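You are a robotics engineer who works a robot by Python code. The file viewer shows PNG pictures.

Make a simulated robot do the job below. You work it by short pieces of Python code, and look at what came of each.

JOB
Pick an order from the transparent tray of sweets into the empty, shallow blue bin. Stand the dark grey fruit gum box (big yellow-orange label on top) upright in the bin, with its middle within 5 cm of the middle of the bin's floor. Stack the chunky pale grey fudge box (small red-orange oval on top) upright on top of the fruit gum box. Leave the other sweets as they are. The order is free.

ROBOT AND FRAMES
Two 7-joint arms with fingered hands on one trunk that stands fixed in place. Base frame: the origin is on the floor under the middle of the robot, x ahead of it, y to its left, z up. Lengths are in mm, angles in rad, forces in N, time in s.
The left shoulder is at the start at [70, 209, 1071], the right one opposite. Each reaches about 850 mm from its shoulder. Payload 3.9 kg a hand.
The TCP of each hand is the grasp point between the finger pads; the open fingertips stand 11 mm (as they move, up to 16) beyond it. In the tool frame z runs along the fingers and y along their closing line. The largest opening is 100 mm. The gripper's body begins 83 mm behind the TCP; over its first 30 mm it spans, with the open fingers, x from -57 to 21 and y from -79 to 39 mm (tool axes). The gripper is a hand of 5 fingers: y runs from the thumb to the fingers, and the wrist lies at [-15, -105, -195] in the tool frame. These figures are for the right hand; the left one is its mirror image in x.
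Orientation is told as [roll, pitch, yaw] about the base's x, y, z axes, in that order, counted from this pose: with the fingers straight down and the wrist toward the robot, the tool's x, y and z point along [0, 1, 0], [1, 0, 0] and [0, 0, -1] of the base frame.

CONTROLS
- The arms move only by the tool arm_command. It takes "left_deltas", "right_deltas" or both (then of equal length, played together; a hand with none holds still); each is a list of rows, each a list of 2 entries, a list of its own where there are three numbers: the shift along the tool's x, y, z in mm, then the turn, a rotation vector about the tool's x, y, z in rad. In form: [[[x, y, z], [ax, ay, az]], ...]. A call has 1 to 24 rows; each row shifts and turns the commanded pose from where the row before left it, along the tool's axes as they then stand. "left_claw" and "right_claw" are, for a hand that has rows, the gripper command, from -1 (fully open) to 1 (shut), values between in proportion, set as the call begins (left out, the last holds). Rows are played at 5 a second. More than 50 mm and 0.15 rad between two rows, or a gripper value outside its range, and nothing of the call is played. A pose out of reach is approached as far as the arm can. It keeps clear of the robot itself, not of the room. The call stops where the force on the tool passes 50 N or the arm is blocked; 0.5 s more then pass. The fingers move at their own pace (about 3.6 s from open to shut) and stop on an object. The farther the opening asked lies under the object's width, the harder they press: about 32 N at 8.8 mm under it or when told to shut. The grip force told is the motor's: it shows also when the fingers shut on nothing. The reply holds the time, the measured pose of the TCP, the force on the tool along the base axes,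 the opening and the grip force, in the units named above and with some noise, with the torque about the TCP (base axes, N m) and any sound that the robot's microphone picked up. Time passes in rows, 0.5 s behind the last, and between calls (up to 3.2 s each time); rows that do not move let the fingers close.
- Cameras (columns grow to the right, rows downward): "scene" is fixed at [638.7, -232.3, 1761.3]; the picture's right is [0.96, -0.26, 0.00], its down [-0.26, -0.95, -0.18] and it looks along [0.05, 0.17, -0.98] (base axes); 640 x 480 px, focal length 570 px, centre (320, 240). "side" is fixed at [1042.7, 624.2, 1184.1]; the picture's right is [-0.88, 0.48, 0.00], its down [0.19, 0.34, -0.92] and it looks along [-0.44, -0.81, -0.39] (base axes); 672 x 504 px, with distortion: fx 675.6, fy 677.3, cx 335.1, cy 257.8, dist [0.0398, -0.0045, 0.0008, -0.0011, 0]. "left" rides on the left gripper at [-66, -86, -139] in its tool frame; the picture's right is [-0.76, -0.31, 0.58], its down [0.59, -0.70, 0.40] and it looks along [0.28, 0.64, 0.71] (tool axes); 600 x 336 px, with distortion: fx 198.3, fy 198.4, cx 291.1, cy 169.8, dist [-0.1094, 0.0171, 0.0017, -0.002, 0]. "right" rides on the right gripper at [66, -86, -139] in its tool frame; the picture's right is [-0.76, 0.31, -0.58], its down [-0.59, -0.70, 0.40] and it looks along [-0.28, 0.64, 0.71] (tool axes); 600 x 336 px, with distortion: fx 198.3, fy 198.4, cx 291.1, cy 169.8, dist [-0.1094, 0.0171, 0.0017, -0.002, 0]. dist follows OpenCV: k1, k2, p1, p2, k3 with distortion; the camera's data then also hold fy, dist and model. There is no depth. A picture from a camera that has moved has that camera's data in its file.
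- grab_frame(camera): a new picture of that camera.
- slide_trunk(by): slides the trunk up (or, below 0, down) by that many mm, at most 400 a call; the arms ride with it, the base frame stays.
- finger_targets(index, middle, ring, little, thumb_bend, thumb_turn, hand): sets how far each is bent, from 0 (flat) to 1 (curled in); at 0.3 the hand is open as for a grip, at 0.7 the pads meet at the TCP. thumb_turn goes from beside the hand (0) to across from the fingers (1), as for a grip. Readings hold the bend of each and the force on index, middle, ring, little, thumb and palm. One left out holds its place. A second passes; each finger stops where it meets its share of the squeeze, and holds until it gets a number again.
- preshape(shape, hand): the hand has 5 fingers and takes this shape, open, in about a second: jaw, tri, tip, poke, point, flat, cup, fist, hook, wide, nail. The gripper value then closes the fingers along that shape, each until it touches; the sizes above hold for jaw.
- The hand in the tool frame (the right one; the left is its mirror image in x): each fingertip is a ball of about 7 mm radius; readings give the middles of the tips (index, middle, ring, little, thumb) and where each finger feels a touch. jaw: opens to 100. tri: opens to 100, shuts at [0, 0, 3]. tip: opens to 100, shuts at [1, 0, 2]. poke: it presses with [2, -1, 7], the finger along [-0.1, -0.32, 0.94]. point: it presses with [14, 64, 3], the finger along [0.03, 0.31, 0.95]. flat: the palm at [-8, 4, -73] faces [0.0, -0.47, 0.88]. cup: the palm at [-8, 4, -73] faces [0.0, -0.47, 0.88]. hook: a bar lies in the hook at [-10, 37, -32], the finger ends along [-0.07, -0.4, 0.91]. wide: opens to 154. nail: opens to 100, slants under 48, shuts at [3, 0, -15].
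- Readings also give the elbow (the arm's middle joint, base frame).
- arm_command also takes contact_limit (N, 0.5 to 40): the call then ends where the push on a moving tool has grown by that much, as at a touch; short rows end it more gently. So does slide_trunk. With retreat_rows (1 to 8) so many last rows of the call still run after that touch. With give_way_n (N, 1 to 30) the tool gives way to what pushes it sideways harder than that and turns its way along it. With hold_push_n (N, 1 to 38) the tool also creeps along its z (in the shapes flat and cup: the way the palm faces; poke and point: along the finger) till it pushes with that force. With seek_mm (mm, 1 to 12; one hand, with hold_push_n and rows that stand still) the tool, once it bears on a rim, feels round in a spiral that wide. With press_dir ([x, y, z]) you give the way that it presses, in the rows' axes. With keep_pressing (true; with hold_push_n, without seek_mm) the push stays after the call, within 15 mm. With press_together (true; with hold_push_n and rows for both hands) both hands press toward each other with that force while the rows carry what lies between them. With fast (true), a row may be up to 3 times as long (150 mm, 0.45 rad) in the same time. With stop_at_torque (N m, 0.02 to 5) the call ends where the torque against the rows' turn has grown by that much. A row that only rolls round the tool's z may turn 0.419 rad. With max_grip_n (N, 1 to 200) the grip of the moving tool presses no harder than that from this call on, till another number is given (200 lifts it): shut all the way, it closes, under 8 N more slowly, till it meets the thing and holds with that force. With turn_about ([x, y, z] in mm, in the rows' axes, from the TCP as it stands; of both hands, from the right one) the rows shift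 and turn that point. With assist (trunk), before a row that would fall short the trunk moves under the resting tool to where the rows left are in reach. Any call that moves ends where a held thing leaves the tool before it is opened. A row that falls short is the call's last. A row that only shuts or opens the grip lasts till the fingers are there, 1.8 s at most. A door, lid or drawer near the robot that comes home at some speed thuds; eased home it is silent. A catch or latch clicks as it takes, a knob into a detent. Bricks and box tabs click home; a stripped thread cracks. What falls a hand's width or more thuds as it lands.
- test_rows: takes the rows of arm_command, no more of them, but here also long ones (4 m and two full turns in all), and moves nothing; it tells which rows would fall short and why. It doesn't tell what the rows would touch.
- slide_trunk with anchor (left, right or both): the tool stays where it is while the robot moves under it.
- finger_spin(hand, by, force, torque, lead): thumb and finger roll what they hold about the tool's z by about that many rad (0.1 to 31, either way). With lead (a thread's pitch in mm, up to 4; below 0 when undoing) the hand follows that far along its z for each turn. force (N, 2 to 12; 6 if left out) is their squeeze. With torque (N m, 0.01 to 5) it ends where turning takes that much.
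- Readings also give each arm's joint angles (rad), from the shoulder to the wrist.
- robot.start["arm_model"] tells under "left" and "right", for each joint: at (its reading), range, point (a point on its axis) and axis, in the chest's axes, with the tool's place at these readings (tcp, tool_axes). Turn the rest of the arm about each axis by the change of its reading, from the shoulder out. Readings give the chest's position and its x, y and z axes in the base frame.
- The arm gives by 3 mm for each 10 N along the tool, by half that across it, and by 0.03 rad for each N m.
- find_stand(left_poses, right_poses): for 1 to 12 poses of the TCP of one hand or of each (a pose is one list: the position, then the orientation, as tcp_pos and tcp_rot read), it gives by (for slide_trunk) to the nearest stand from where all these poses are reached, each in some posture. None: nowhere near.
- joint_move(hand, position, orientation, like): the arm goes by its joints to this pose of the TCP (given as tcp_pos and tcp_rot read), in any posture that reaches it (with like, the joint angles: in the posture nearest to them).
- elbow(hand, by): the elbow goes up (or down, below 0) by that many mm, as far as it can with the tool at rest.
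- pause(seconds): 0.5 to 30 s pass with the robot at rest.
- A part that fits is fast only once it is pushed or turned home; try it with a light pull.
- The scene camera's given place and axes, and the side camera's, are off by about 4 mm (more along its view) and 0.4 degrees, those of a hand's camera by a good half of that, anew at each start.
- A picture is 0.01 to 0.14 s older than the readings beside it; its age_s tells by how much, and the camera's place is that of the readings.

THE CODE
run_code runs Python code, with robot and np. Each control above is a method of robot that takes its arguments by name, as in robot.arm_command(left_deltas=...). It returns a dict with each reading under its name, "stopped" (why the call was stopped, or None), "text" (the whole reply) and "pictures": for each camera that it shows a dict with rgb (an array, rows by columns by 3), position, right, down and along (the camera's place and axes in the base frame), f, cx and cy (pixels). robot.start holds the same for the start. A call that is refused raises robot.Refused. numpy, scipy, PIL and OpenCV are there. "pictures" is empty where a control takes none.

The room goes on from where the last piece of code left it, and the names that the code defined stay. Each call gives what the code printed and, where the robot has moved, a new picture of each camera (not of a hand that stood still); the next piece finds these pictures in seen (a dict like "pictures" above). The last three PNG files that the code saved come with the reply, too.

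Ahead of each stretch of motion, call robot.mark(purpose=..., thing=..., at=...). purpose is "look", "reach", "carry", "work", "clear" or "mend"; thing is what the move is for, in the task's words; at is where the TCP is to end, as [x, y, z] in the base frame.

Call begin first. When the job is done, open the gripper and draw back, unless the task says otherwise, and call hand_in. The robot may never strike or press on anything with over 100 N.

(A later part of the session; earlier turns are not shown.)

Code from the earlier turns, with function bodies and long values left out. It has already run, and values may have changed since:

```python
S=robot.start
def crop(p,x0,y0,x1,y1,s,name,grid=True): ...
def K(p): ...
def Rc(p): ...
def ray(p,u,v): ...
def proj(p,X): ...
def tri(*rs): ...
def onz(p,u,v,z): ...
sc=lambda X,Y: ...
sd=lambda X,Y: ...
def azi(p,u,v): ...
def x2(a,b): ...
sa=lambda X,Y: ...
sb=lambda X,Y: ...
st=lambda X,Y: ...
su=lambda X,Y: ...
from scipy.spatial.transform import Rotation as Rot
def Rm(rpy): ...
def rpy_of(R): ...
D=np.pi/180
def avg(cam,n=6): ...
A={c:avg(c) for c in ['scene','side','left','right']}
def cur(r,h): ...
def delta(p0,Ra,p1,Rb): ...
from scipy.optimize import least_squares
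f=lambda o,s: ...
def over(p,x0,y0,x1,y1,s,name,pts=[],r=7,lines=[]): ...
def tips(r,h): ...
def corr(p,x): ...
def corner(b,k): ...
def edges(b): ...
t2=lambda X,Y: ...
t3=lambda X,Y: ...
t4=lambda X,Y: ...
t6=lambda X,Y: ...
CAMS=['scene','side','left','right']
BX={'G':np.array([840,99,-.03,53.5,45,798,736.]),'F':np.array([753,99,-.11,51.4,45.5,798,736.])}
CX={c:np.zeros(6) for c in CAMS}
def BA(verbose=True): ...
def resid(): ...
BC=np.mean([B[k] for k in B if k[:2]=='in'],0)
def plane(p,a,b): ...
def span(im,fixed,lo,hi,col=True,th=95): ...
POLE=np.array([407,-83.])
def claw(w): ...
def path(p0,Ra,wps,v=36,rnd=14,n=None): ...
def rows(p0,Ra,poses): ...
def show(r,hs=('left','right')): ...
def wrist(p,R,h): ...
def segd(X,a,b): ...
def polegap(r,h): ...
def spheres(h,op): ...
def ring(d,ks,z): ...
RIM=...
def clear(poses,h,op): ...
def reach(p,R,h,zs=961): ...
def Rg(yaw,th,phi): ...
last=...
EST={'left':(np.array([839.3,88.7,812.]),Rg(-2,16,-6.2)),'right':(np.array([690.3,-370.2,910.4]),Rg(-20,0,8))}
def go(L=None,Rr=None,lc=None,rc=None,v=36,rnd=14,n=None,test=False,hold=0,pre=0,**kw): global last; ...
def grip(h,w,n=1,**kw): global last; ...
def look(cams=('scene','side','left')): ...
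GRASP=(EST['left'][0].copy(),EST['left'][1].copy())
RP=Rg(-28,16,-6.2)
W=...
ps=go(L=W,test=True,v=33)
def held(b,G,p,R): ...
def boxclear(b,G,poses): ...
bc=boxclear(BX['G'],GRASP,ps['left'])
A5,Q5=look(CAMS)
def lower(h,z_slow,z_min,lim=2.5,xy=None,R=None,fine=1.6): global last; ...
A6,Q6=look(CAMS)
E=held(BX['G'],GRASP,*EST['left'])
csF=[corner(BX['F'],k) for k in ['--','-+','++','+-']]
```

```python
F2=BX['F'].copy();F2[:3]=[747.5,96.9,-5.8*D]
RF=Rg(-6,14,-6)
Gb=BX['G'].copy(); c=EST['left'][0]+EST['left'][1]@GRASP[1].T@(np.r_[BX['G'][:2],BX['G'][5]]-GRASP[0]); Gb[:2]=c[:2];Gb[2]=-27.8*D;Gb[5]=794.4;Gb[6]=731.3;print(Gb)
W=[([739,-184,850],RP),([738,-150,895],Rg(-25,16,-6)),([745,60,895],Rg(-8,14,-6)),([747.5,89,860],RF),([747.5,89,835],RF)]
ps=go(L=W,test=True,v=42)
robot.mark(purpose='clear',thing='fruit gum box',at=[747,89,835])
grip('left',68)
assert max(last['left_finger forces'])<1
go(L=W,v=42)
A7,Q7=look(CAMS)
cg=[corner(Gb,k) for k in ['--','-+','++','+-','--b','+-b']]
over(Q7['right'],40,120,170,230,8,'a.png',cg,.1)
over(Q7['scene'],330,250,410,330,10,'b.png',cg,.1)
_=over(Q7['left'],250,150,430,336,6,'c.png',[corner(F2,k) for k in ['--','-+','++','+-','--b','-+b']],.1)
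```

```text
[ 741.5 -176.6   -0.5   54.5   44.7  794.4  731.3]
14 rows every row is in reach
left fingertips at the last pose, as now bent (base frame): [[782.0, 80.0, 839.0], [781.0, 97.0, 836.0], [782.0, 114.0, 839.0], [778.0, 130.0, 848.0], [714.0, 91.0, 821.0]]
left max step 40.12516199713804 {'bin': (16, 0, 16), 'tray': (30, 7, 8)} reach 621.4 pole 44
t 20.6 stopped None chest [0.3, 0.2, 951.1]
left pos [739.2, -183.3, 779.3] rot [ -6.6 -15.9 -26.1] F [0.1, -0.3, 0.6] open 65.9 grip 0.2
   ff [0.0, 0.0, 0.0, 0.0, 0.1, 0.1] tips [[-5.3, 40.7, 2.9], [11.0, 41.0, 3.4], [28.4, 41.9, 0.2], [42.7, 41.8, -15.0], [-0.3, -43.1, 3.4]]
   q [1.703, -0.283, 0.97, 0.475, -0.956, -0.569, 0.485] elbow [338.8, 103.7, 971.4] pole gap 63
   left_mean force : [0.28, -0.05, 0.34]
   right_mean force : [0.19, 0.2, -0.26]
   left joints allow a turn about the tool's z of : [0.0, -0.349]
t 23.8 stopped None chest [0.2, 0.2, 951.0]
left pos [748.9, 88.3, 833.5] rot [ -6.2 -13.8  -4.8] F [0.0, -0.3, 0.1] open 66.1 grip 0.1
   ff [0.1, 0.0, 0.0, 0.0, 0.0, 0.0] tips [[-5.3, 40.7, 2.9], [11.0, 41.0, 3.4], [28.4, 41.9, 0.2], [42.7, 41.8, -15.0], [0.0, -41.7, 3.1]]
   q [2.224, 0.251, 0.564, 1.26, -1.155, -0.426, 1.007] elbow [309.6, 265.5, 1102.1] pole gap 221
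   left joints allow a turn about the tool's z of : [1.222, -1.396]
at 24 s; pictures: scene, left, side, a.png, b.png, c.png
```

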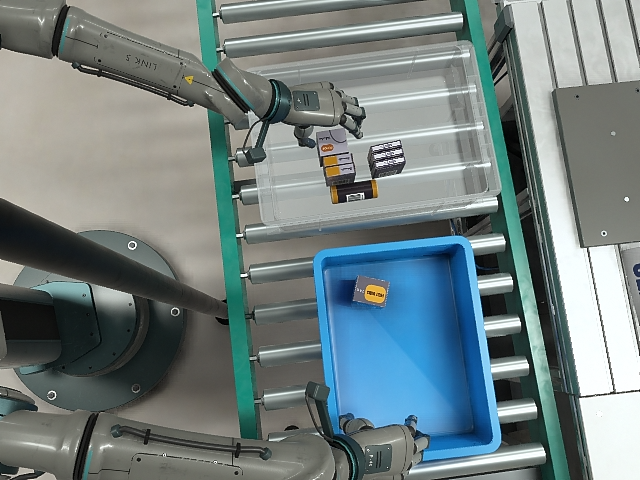

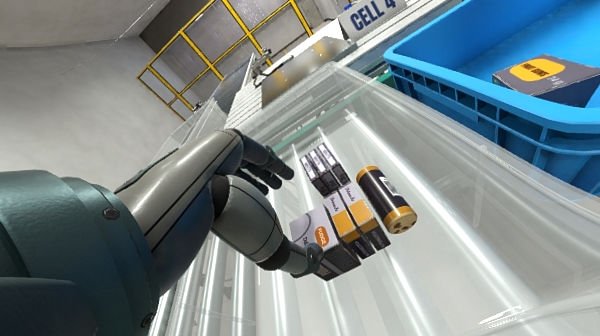

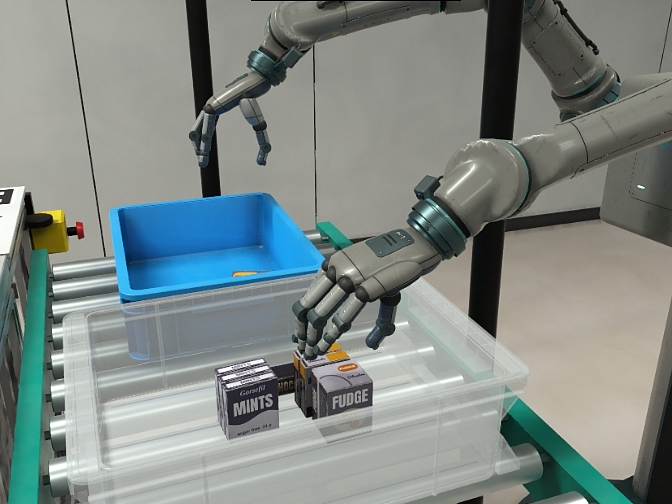

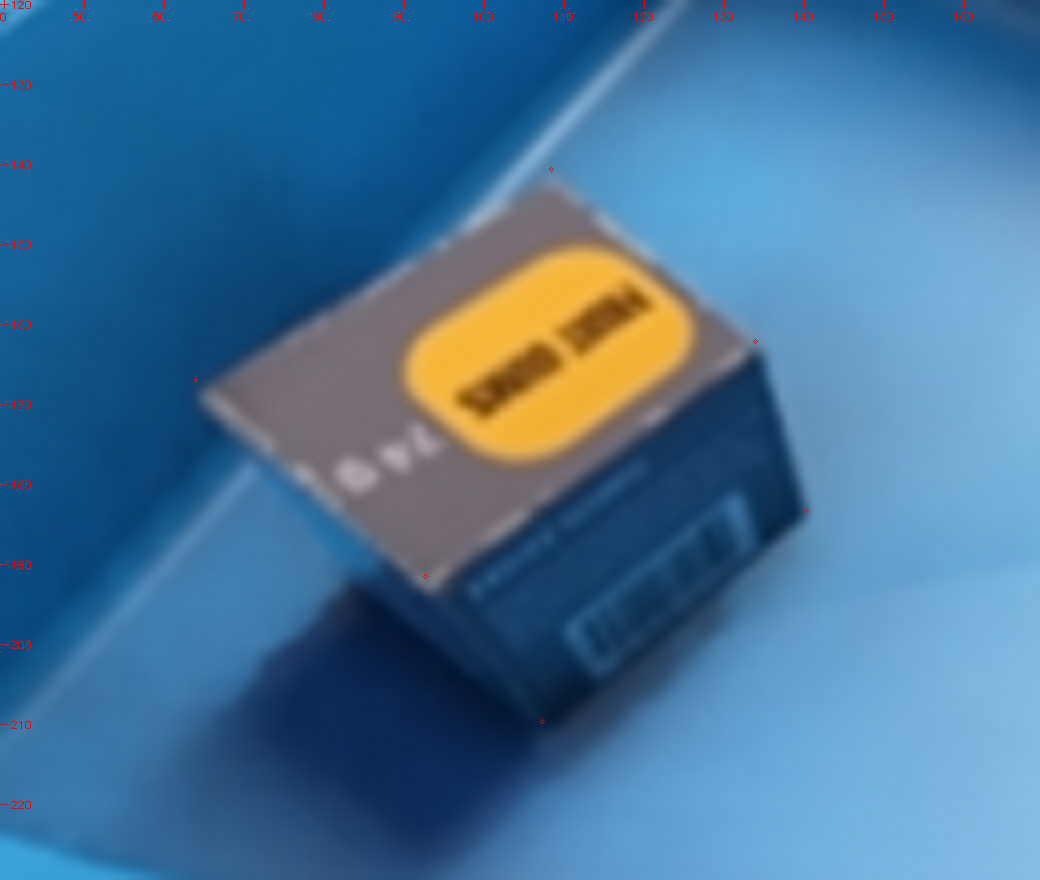

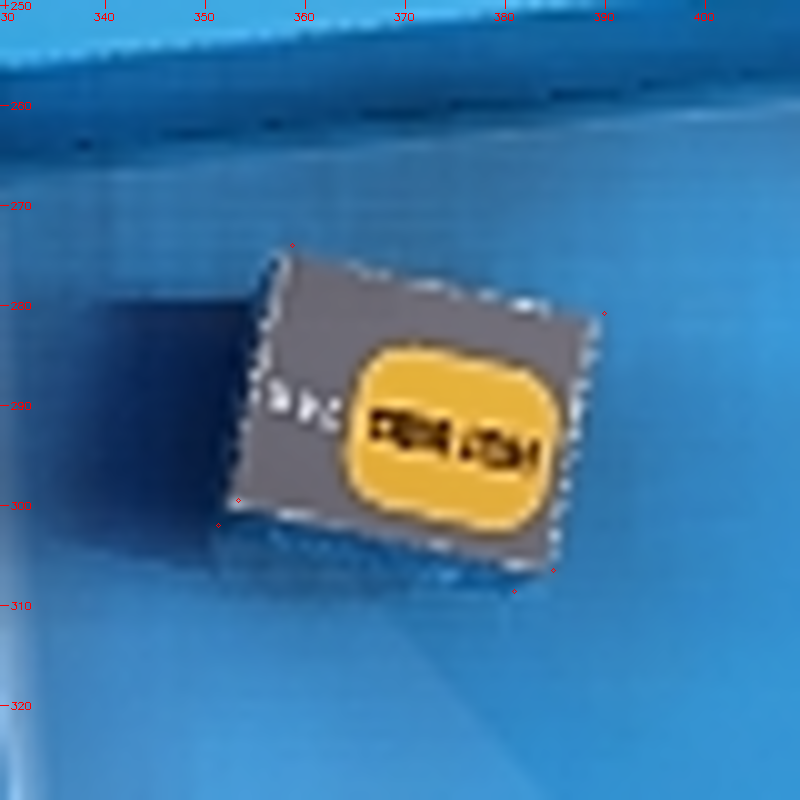

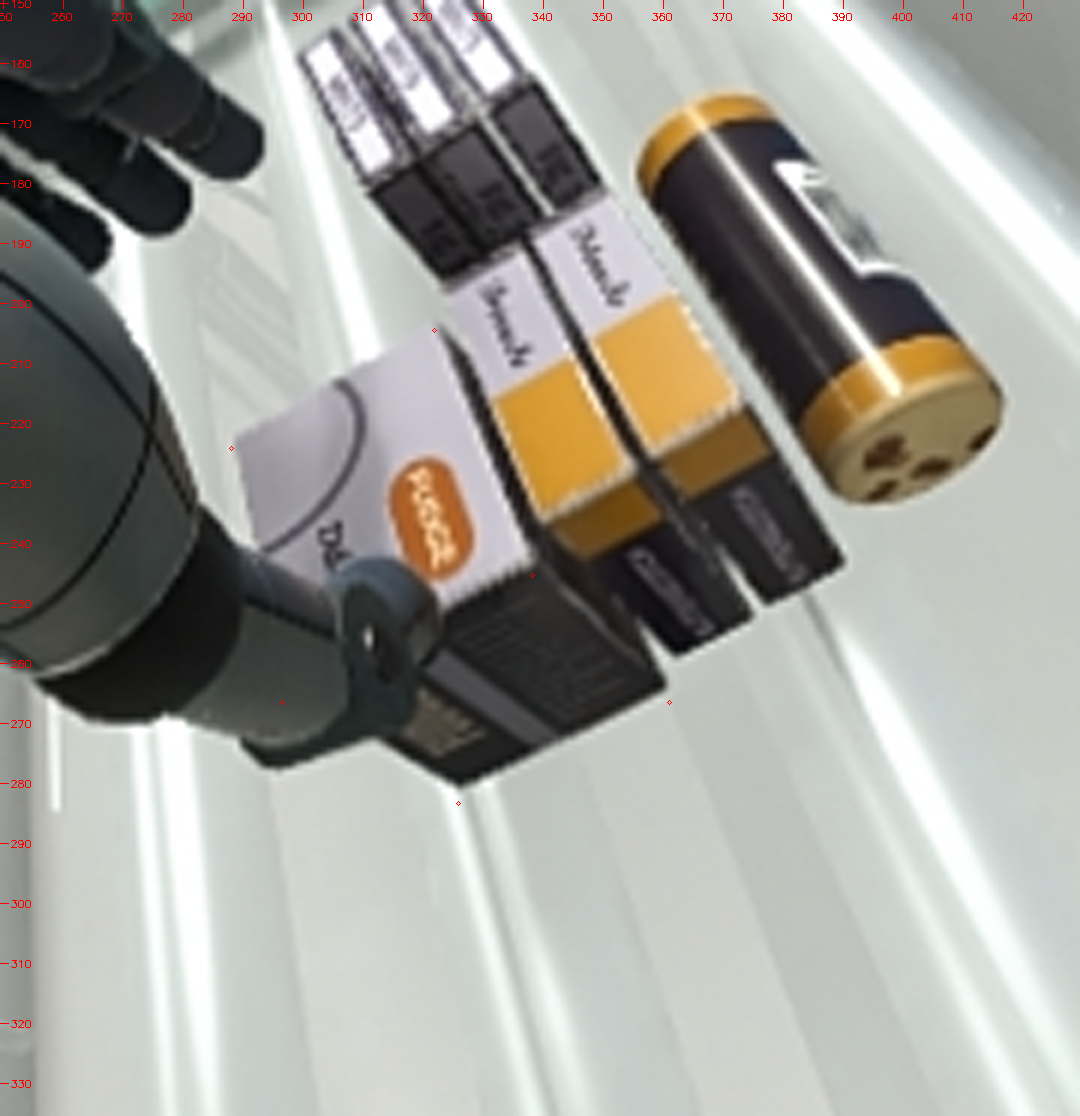

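```python
AM=S['arm_model']
def fk(h,q,chest):
    m=AM[h];T=np.eye(4);P_=[];Ax=[]
    for i in range(7):
        a=np.array(m['axis'][i]);a/=np.linalg.norm(a);pt=np.array(m['point'][i])
        P_.append(T[:3,:3]@pt+T[:3,3]+chest);Ax.append(T[:3,:3]@a)
        Ri=Rot.from_rotvec(a*(q[i]-m['at'][i])).as_matrix();Ti=np.eye(4);Ti[:3,:3]=Ri;Ti[:3,3]=pt-Ri@pt;T=T@Ti
    return T[:3,:3]@m['tcp']+T[:3,3]+chest,T[:3,:3]@np.array(m['tool_axes']).T,np.array(P_),np.array(Ax)
def simik(h,q,poses,chest):
    q=np.array(q,float);out=[]
    for pt,Rt in poses:
        for it in range(25):
            p,R,P_,Ax=fk(h,q,chest)
            e=np.r_[(pt-p)/1000,Rot.from_matrix(Rt@R.T).as_rotvec()]
            J=np.vstack([np.cross(Ax,(p-P_)/1000).T,Ax.T]);q+=.3*J.T@np.linalg.solve(J@J.T+1e-5*np.eye(6),e)
        out.append((q.copy(),P_[3],min(segd(POLE,P_[3][:2],P_[5][:2])-55,np.linalg.norm(POLE-P_[3][:2])-72)))
    return out
o=simik('right',S['right_joint angles'],path(*cur(S,'right'),[([690,-370,1030],Rg(-20,0,8))]),np.array([0,0,1071.4]))[-1]
print('check',np.round(o[0],2).tolist(),o[1],'real [2.454, 0.054, -0.445, 1.171, 0.723, -0.813, 0.016]')
print('now',last['right_joint angles'],last['right_elbow'])
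Gb[:2]=[740.3,-177.4];Gb[2]=-28*D
lat=np.array([np.sin(28*D),np.cos(28*D),0])
pg=np.r_[Gb[:2],774]+7*lat
for phi in (8,12,16,20):
    R=Rg(-28,0,phi);ps=path(*EST['right'],[(pg+[0,-15,95],R),(pg+[0,0,55],R),(pg,R)])
    o=simik('right',last['right_joint angles'],ps,np.array([0,0,951.]))
    print(phi,np.round(o[-1][0],2).tolist(),o[-1][1],'min gap',round(min(x[2] for x in o)),clear(ps,'right',72))
```

```text
check [2.45, 0.04, -0.46, 1.18, 0.75, -0.82, 0.0] [ 273.7 -233.9 1275.7] real [2.454, 0.054, -0.445, 1.171, 0.723, -0.813, 0.016]
now [2.447, 0.042, -0.461, 1.171, 0.754, -0.82, 0.002] [275.3, -234.9, 1155.5]
8 [2.12, -0.42, -0.5, 1.11, 0.76, -0.62, 0.53] [ 313.6 -104.8 1068.3] min gap -18 {'bin': (22, 10, 7), 'tray': (66, 11, 3)}
12 [2.15, -0.38, -0.44, 1.16, 0.8, -0.55, 0.45] [ 312.4 -113.3 1077.7] min gap -8 {'bin': (22, 10, 7), 'tray': (75, 11, 3)}
16 [2.18, -0.33, -0.38, 1.2, 0.84, -0.48, 0.35] [ 311.6 -124.8 1086.8] min gap 3 {'bin': (22, 10, 7), 'tray': (82, 11, 3)}
20 [2.21, -0.27, -0.31, 1.25, 0.88, -0.41, 0.24] [ 311.3 -139.8 1095.6] min gap 17 {'bin': (21, 10, 7), 'tray': (90, 11, 3)}
at 24 s; pictures: none, as the robot has not moved
```

```python
CH=np.array([0,0,951.])
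def ik_el(h,q0,pt,Rt,ey):
    def r(q):
        p,R,P_,Ax=fk(h,q,CH);return np.r_[p-pt,300*Rot.from_matrix(Rt@R.T).as_rotvec(),.3*(P_[3][1]-ey),.05*(q-q0)]
    return least_squares(r,q0).x
q0=np.array(last['right_joint angles']);RR_=Rg(-28,0,6)
hov=pg+[0,0,90]
RC=Rg(-9.6,0,6);latc=np.array([np.sin(9.6*D),np.cos(9.6*D),0]);pc=np.r_[BC[:2],774]+7*latc
for ey in (-215,-235,-255):
    q1=ik_el('right',q0,hov,RR_,ey)
    tr=[fk('right',q0+(q1-q0)*t,CH) for t in np.linspace(0,1,11)]
    print(ey,np.round(q1,2).tolist(),tr[-1][2][3],'min z',min(t[0][2] for t in tr).round(),clear([(t[0],t[1]) for t in tr],'right',76))
    ps=path(hov,RR_,[(pg,RR_)])+path(pg,RR_,[(pg+[0,0,30],RR_),(pc+[0,0,30],RC),(pc,RC)])
    o=simik('right',q1,ps,CH);print('   gap',round(min(x[2] for x in o)),np.round(o[-1][0],2).tolist(),clear(ps,'right',72))
    if ey==-235: print(np.array([t[0] for t in tr]))
```

```text
-215 [2.28, 0.05, 0.27, 1.01, -0.48, -0.92, 1.22] [ 307.3 -215.  1117. ] min z 856.0 {'bin': (29, 7, 8), 'tray': (101, 10, 8)}
   gap 52 [2.02, 0.39, 0.48, 0.88, -0.56, -0.72, 0.55] {'bin': (23, 4, 7), 'tray': (62, 3, 3)}
-235 [2.25, 0.13, 0.42, 1.01, -0.66, -0.99, 1.32] [ 310.5 -235.  1110.2] min z 845.0 {'bin': (16, 6, 8), 'tray': (101, 10, 8)}
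   gap 67 [1.98, 0.44, 0.61, 0.88, -0.73, -0.77, 0.63] {'bin': (23, 4, 7), 'tray': (62, 3, 3)}
[[ 691.1 -369.9  909.9]
 [ 692.9 -344.6  891.2]
 [ 694.6 -320.8  875.7]
 [ 696.6 -298.5  863.4]
 [ 699.6 -277.5  854.2]
 [ 703.6 -257.6  848. ]
 [ 708.9 -238.8  844.9]
 [ 715.7 -220.7  844.9]
 [ 723.8 -203.5  848. ]
 [ 733.2 -187.   854.4]
 [ 743.6 -171.2  864. ]]
-255 [2.2, 0.22, 0.59, 1.01, -0.84, -1.07, 1.4] [ 314.5 -255.  1099.1] min z 830.0 {'bin': (0, 6, 8), 'tray': (101, 10, 8)}
   gap 81 [1.94, 0.49, 0.76, 0.88, -0.88, -0.82, 0.69] {'bin': (23, 4, 7), 'tray': (62, 3, 3)}
at 24 s; pictures: none, as the robot has not moved
```

```python
hov=pg+[0,0,100]
qh=ik_el('right',q0,hov,RR_,-215)
robot.mark(purpose='reach',thing='fruit gum box',at=[float(x) for x in pg.round()])
last=robot.joint_move(hand='right',position=[float(x) for x in hov],orientation=[float(x) for x in rpy_of(RR_)],like=[float(x) for x in qh]);show(last,['right'])
EST['right']=(hov+.3*(cur(last,'right')[0]-hov),RR_);print(hov)
A8,Q8=look(('scene','right','side'))
cg=[corner(Gb,k) for k in ['--','-+','++','+-','--b','-+b']]
over(Q8['right'],180,130,380,336,5,'a.png',cg,.1)
_=over(Q8['scene'],310,230,420,330,9,'b.png',tips(last,'right'),7)
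```

```text
t 25.9 stopped None chest [0.3, 0.2, 951.1]
right pos [743.0, -172.2, 875.7] rot [  6.1   0.1 -28.2] F [-0.2, -0.2, 0.6] open 75.4 grip 0.1
   ff [0.1, 0.0, 0.1, 0.0, 0.0, 0.0] tips [[6.3, 45.5, 3.2], [-11.0, 44.5, 3.8], [-27.4, 45.5, 0.2], [-42.1, 45.0, -16.4], [-0.2, -46.5, 3.2]]
   q [2.295, 0.03, 0.241, 0.993, -0.415, -0.929, 1.199] elbow [303.7, -208.8, 1120.6] pole gap 52
[ 743.6 -171.2  874. ]
at 26 s; pictures: scene, right, side, a.png, b.png
```

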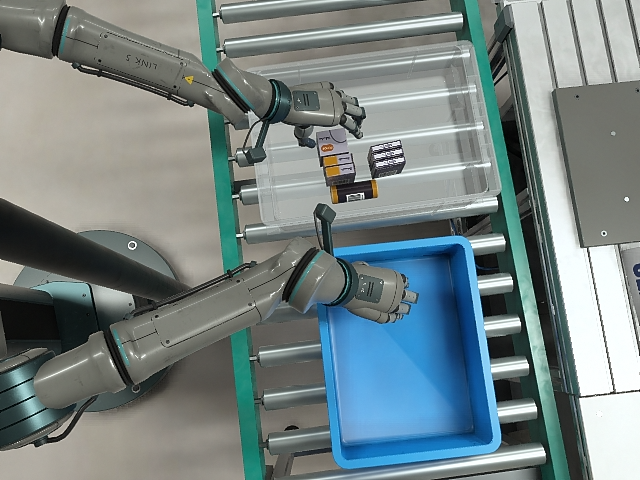

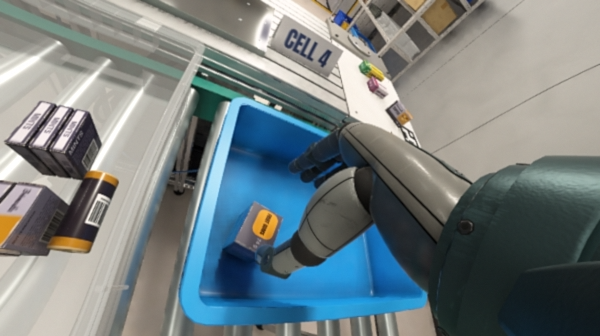

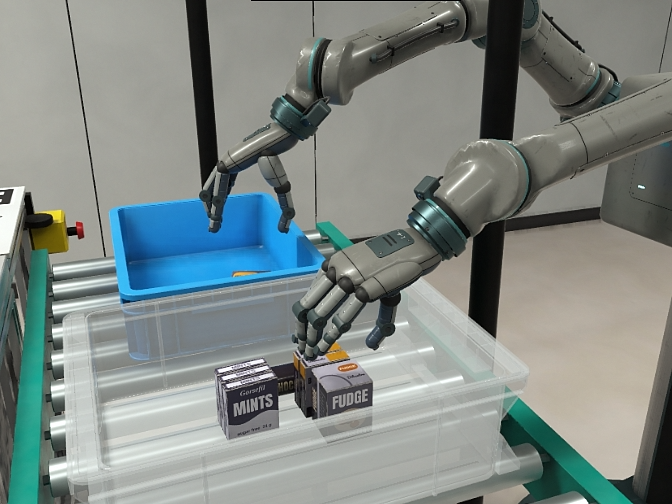

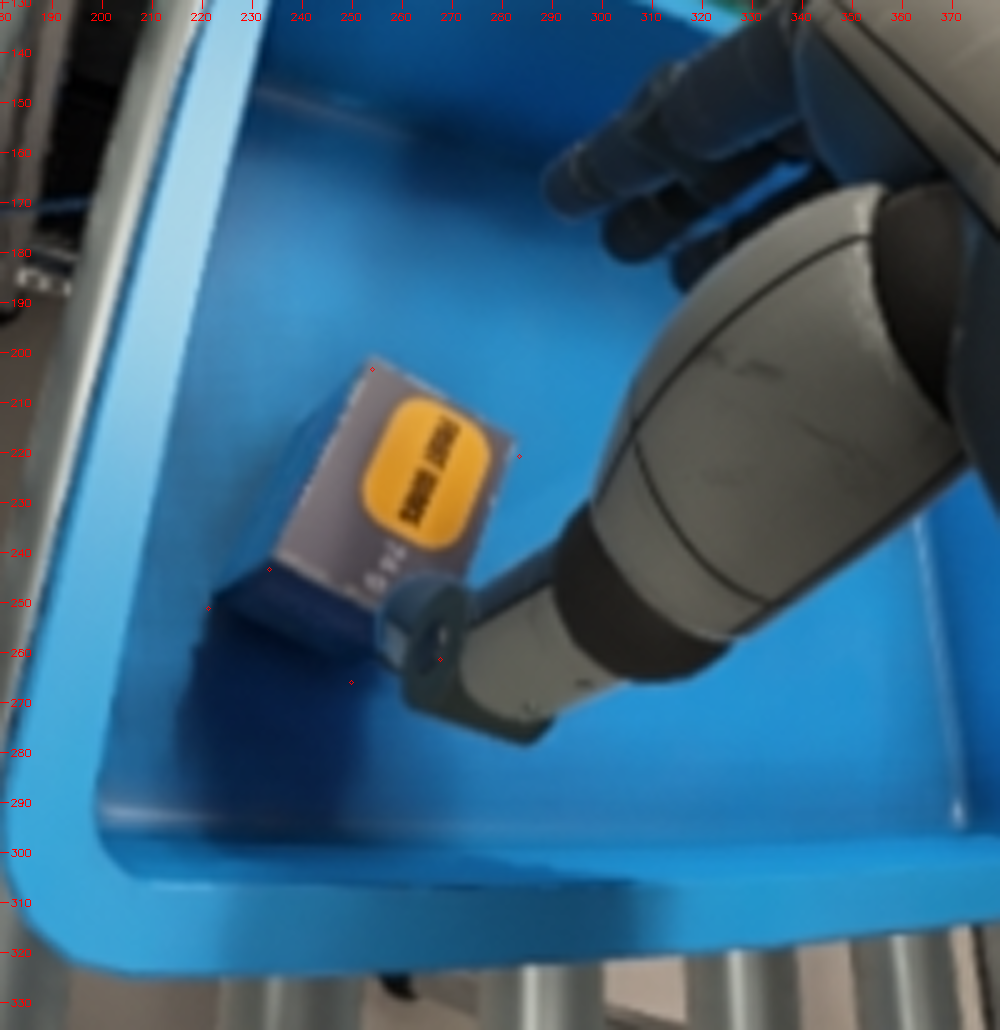

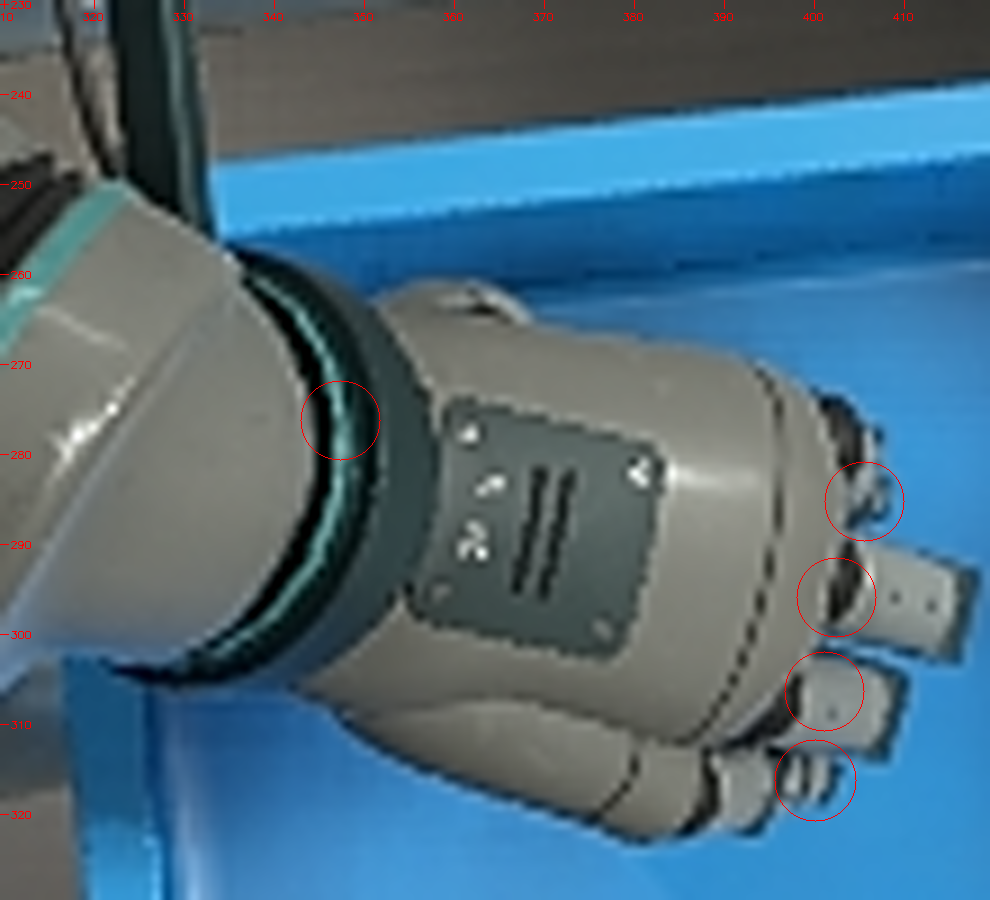

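```python
Q={c:corr(A[c],CX[c]) for c in CAMS}
fl=np.array([onz(Q['scene'],*sa(*a),732) for a in [(95,172),(598,117),(697,830),(170,882)]]);rm=np.array([onz(Q['scene'],*sa(*a),827.5) for a in [(88,135),(652,80),(762,872),(172,935)]])
print(fl.mean(0),rm.mean(0)); BC=(fl.mean(0)+rm.mean(0))/2
pg=np.array([744.5,-171.6,777.])
go(Rr=[(pg,RR_)],n=6,rc=72)
assert not last['stopped'] and max(last['right_finger forces'])<1
grip('right',44,max_grip_n=10)
assert 48<last['right_opening']<58 and last['right_finger forces'][4]>4
GR2=(EST['right'][0].copy(),EST['right'][1].copy())
pc=np.r_[BC[:2],777]+7*latc
robot.mark(purpose='carry',thing='fruit gum box',at=[float(x) for x in pc.round()])
go(Rr=[(pg+[0,0,30],RR_),(pc+[0,0,30],RC),(pc+[0,0,12],RC)],v=26,rnd=9)
A9,Q9=look(('scene','right','side'))
E=held(Gb,GR2,*EST['right'])
over(Q9['right'],200,130,380,310,5,'a.png',lines=E)
_=over(Q9['side'],150,160,330,310,5,'b.png',lines=E)
```

```text
[ 763.2 -282.   732. ] [ 762.1 -281.9  827.5]
t 27.4 stopped None chest [0.3, 0.2, 951.2]
right pos [744.9, -171.8, 775.7] rot [  6.1  -0.1 -28.2] F [0.1, 0.0, 0.4] open 70.7 grip 0.0
   ff [0.0, 0.1, 0.1, 0.0, 0.0, 0.1] tips [[5.5, 42.2, 3.8], [-10.4, 42.9, 3.9], [-27.1, 44.2, 0.4], [-42.5, 43.8, -16.5], [-0.1, -44.2, 2.2]]
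   q [2.178, -0.024, 0.141, 1.073, -0.49, -0.688, 1.239] elbow [322.0, -198.1, 1093.4] pole gap 47
   right joints allow a turn about the tool's z of : [0.698, -1.396]
t 28.9 stopped None chest [0.3, 0.2, 951.2]
right pos [744.8, -171.8, 776.0] rot [  6.1  -0.1 -28.2] F [0.5, -0.9, 0.9] open 50.9 grip 9.7
   ff [4.0, 4.7, 0.9, 0.1, 9.4, 0.0] tips [[6.1, 31.4, 4.0], [-11.0, 30.7, 4.7], [-28.7, 31.9, 0.8], [-42.7, 27.2, -11.0], [0.8, -34.8, 2.7]]
   q [2.178, -0.024, 0.141, 1.073, -0.49, -0.688, 1.239] elbow [323.5, -194.8, 1092.1] pole gap 45
   left_mean force : [-0.06, -0.03, 0.06]
   right_mean force : [0.14, -0.12, 0.24]
   right_touch : [[6.5, 25.5, -12.0], [-11.3, 26.1, 3.4], [-26.5, 24.1, 0.6], None, [0.8, -30.2, 2.6]]
   right joints allow a turn about the tool's z of : [0.698, -1.396]
t 31.2 stopped None chest [0.4, 0.1, 951.2]
right pos [764.8, -274.8, 788.1] rot [ 6.3  0.1 -9.9] F [-0.2, -0.2, -1.3] open 47.1 grip 9.5
   ff [4.3, 5.5, 1.3, 0.1, 10.8, 0.1] tips [[6.1, 31.4, 4.0], [-12.1, 30.5, 4.5], [-27.8, 30.7, 0.1], [-42.7, 27.2, -11.0], [0.8, -34.8, 2.7]]
   q [2.059, 0.356, 0.407, 0.878, -0.457, -0.726, 0.52] elbow [326.1, -298.7, 1056.5] pole gap 158
   right_touch : [[6.4, 26.4, 4.1], [-10.5, 25.5, 4.0], [-28.4, 25.7, 0.2], None, [-0.2, -29.6, 2.9]]
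   right joints allow a turn about the tool's z of : [0.873, -0.698]
at 31 s; pictures: scene, right, side, a.png, b.png
```

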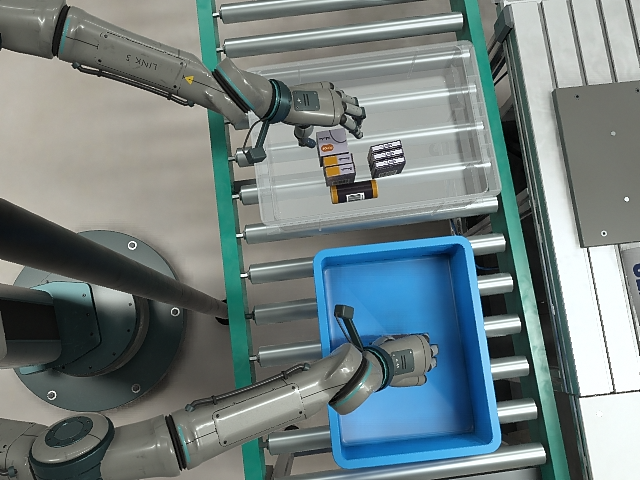

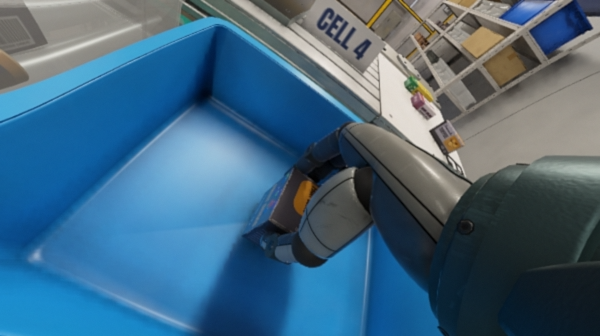

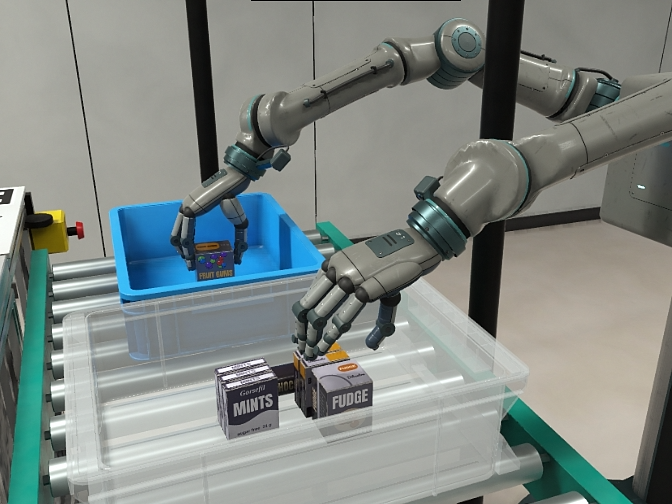

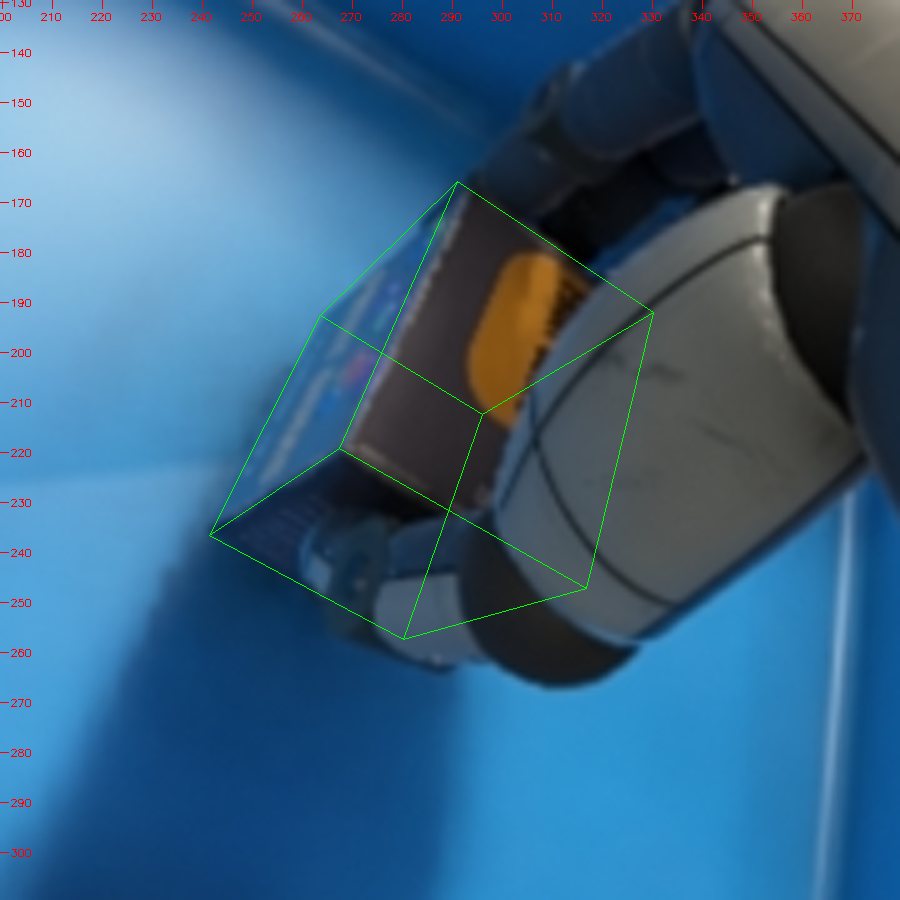

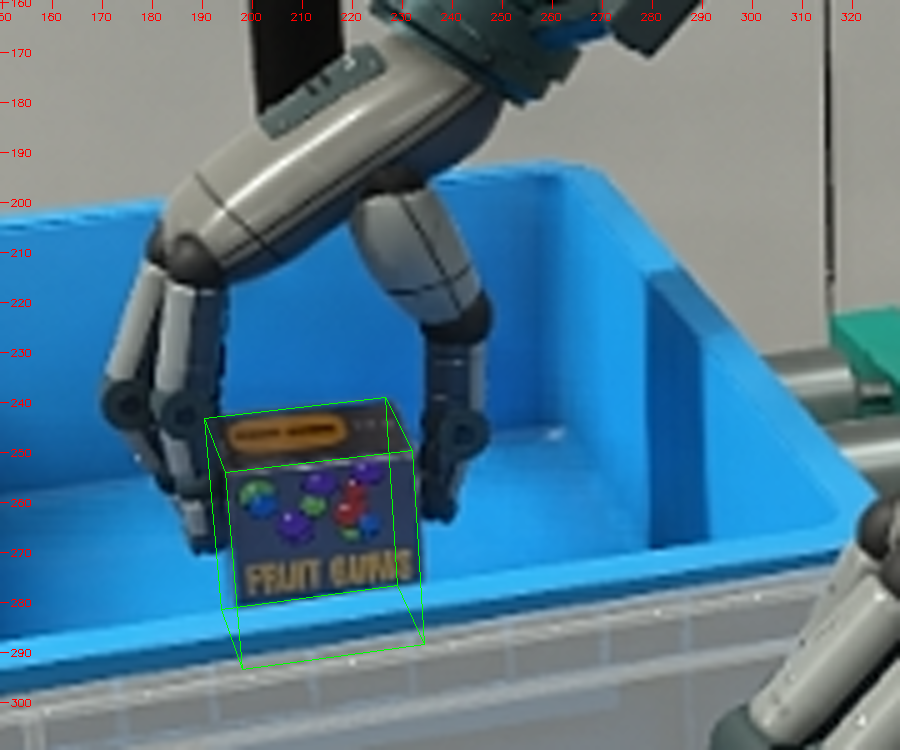

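```python
lower('right',783,770)
assert last['stopped'] and 772<last['right_tcp_pos'][2]<781
wait=np.array([715,-375,890.]);RW=Rg(-20,0,6)
robot.mark(purpose='clear',thing='fruit gum box',at=wait.tolist())
grip('right',72)
assert max(last['right_finger forces'])<1
p=EST['right'][0]
go(Rr=[(np.r_[p[:2],850],RC),(wait,RW)],v=36)
A10,Q10=look(('scene','right','side'))
Gc=Gb.copy();Gc[:2]=BC[:2];Gc[2]=-9.6*D
cg=[corner(Gc,k) for k in ['--','-+','++','+-']]
over(Q10['right'],100,130,260,290,6,'a.png',cg,.1)
over(Q10['scene'],360,315,440,395,10,'b.png',cg,.1)
_=over(Q10['side'],170,220,260,300,10,'c.png',cg,.1)
```

```text
t 33.7 stopped stopped in row 10 (right hand): the force on the tool changed by as much as was asked; the commanded pose now lies on the row's line, as far along as the tool got chest [0.2, 0.2, 951.2]
right pos [763.7, -275.1, 775.5] rot [ 5.9  0.2 -9.7] F [0.5, 0.0, 0.8] open 47.1 grip 10.2
   ff [3.6, 5.7, 1.3, 0.0, 10.1, 0.1] tips [[6.1, 31.4, 4.0], [-10.8, 30.8, 4.2], [-26.9, 31.0, -0.6], [-42.7, 27.2, -11.0], [0.3, -34.5, 3.3]]
   q [2.032, 0.368, 0.436, 0.878, -0.51, -0.714, 0.532] elbow [324.1, -300.9, 1050.1] pole gap 161
   right_touch : [[5.5, 26.2, 4.1], [-10.5, 26.0, 4.7], [-26.8, 26.6, -0.2], None, [-0.6, -28.7, 4.0]]
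   right joints allow a turn about the tool's z of : [0.873, -0.698]
   stopped in row 10 (right hand) : the force on the tool changed by as much as was asked; the commanded pose now lies on the row's line, as far along as the tool got
t 34.9 stopped None chest [0.3, 0.2, 951.2]
right pos [763.8, -275.1, 775.2] rot [ 6.   0.1 -9.7] F [0.3, 0.3, 0.5] open 69.7 grip 0.1
   ff [0.1, 0.0, 0.1, 0.0, 0.1, 0.0] tips [[5.9, 43.6, 2.8], [-11.3, 43.2, 4.4], [-26.7, 43.8, 1.1], [-42.4, 43.2, -15.5], [0.2, -44.2, 2.3]]
   q [2.032, 0.37, 0.436, 0.88, -0.511, -0.71, 0.532] elbow [324.1, -300.9, 1050.1] pole gap 161
   left_mean force : [-0.09, 0.04, -0.03]
   right_mean force : [0.04, 0.01, 0.23]
   right joints allow a turn about the tool's z of : [0.873, -0.698]
t 37.0 stopped None chest [0.4, 0.1, 951.3]
right pos [714.7, -375.2, 890.3] rot [  5.8  -0.1 -19.7] F [-0.9, 0.0, 0.2] open 69.5 grip 0.1
   ff [0.1, 0.0, 0.0, 0.0, 0.1, 0.1] tips [[5.9, 43.6, 2.8], [-11.3, 43.2, 4.4], [-26.6, 43.1, 0.0], [-42.6, 43.4, -16.3], [0.2, -44.2, 2.3]]
   q [2.367, 0.522, 0.307, 1.031, -0.513, -0.897, 0.66] elbow [267.2, -345.2, 1113.4] pole gap 218
   right joints allow a turn about the tool's z of : [1.047, -0.873]
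at 37 s; pictures: scene, right, side, a.png, b.png, c.png
```

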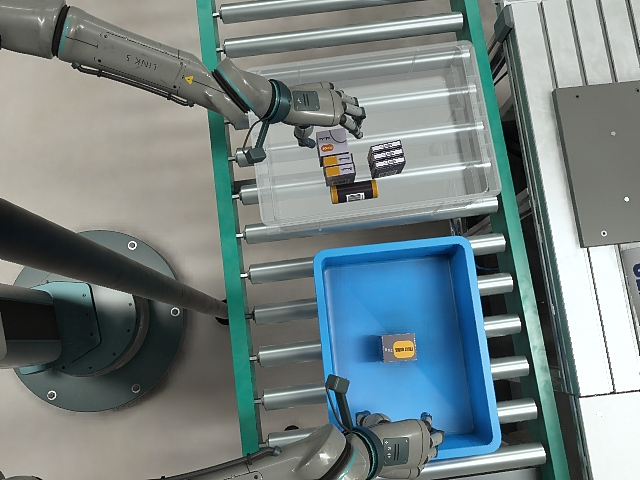

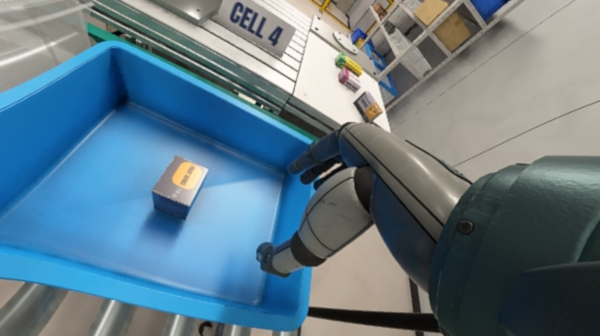

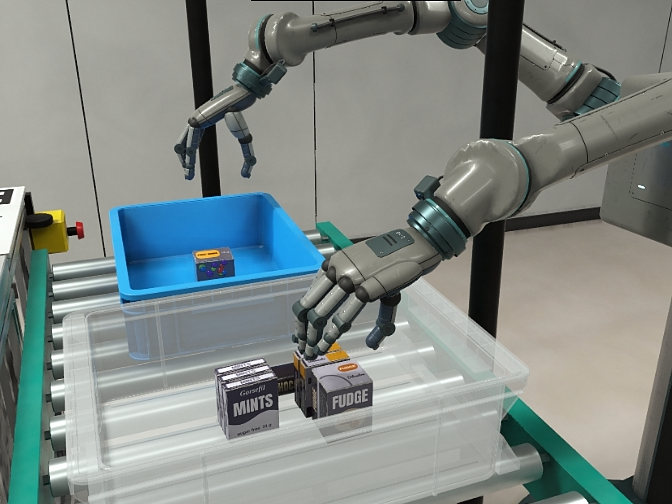

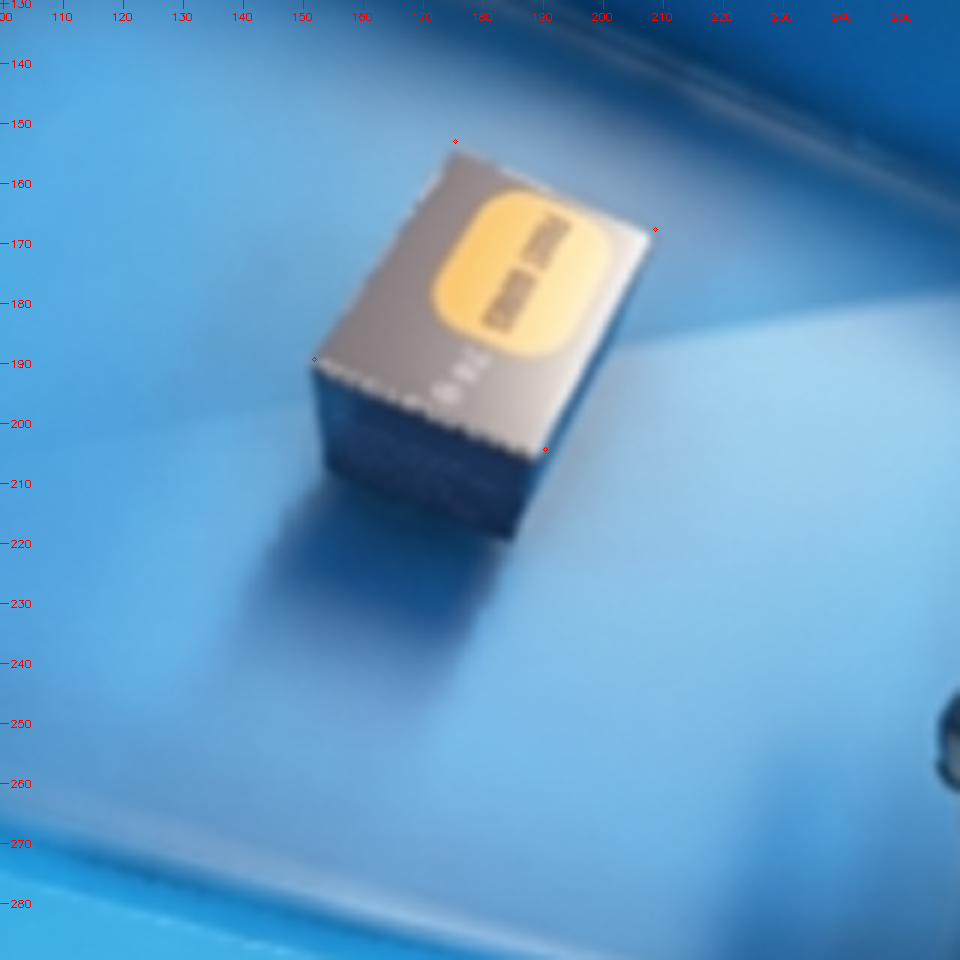

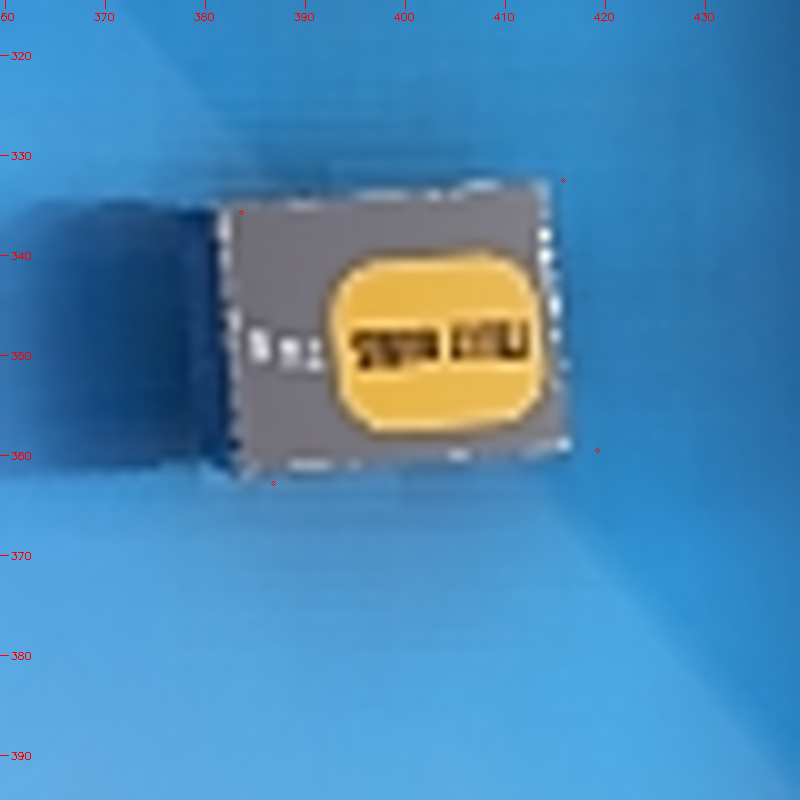

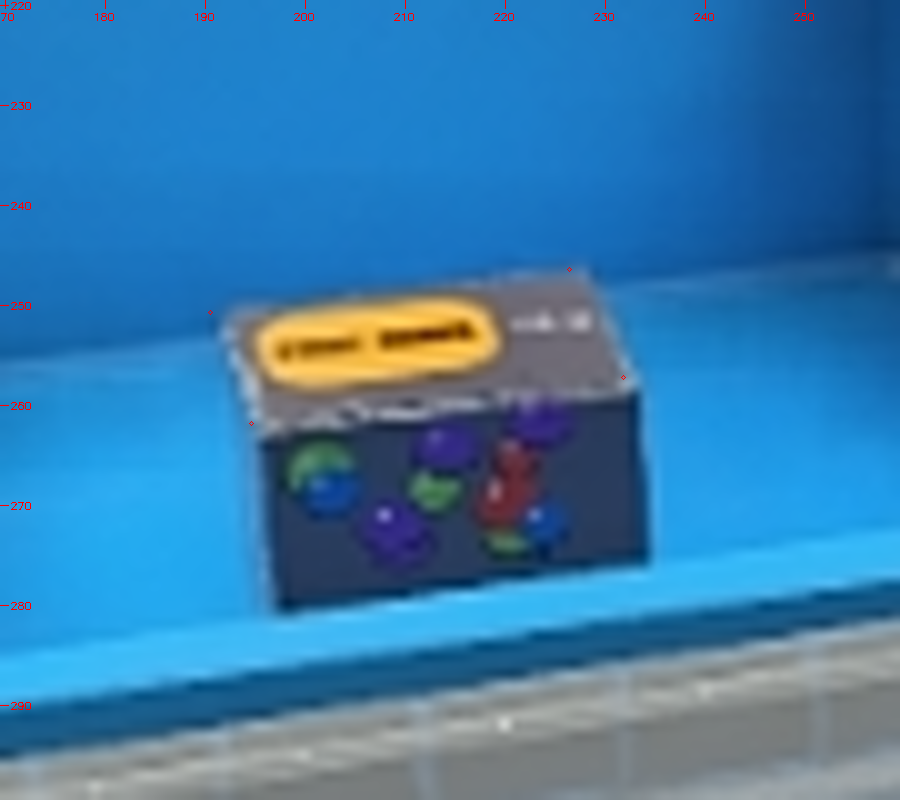

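```python
pf=np.array([747.5,89,778.5])
robot.mark(purpose='reach',thing='fudge box',at=pf.tolist())
go(L=[(pf,RF)],n=7,contact_limit=4)
assert not last['stopped'] and max(last['left_finger forces'])<1
grip('left',43,max_grip_n=10)
GR3=(EST['left'][0].copy(),EST['left'][1].copy())
RP2=Rg(-28,14,-6)
W=[([748,93,865],RF),([745,50,915],Rg(-9,14,-6)),([730,-160,915],Rg(-27,14,-6)),([735,-180,870],RP2),([735,-180,800],RP2)]
ps=go(L=W,test=True,v=35)['left']
print(boxclear(F2,GR3,ps))
o=simik('left',last['left_joint angles'],ps,CH);print('gap',[round(x[2]) for x in o])
A11,Q11=look()
over(Q11['left'],230,140,410,336,5,'a.png',lines=edges(F2))
_=over(Q11['side'],260,200,560,460,3,'b.png')
```

```text
t 39.9 stopped None chest [0.3, 0.2, 951.3]
left pos [748.2, 88.6, 777.5] rot [ -6.2 -13.8  -4.8] F [0.3, -0.1, -0.1] open 66.1 grip 0.1
   ff [0.0, 0.0, 0.0, 0.1, 0.0, 0.0] tips [[-5.3, 40.7, 2.9], [11.0, 41.0, 3.4], [28.4, 41.9, 0.2], [42.7, 41.8, -15.0], [0.0, -41.7, 3.1]]
   q [2.182, 0.147, 0.4, 1.274, -1.271, -0.239, 1.157] elbow [320.0, 236.6, 1089.3] pole gap 218
   left joints allow a turn about the tool's z of : [0.175, -1.396]
t 41.2 stopped None chest [0.1, 0.2, 951.3]
left pos [748.0, 88.7, 778.0] rot [ -6.2 -13.7  -4.9] F [0.3, -0.5, 1.2] open 47.7 grip 10.0
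   ff [4.4, 3.5, 1.1, 0.0, 8.4, 0.1] tips [[-5.8, 32.1, 4.5], [9.8, 29.2, 3.9], [28.8, 30.6, 0.8], [42.4, 27.6, -10.3], [-0.3, -33.3, 3.6]]
   q [2.182, 0.148, 0.403, 1.274, -1.267, -0.243, 1.154] elbow [321.6, 240.8, 1093.0] pole gap 220
   left_mean force : [-0.15, -0.12, 0.31]
   left_touch : [[-6.3, 27.6, -10.5], [11.5, 24.0, 2.8], [27.6, 24.5, -1.0], None, [-0.2, -29.1, 4.2]]
   right_mean force : [-0.09, -0.03, 0.19]
   left joints allow a turn about the tool's z of : [0.175, -1.396]
20 rows every row is in reach
left fingertips at the last pose, as now bent (base frame): [[761.0, -200.0, 804.0], [766.0, -184.0, 802.0], [774.0, -169.0, 803.0], [777.0, -152.0, 812.0], [706.0, -166.0, 789.0]]
left max step 33.31952843249455 {'bin': (15, 19, 6), 'tray': (20, 0, 2)} reach 623.7 pole 45
{'bin': 21, 'tray': 21}
gap [218, 220, 223, 226, 227, 219, 206, 189, 169, 151, 132, 113, 92, 73, 63, 61, 63, 65, 65, 65]
at 41 s; pictures: scene, left, side, a.png, b.png
```

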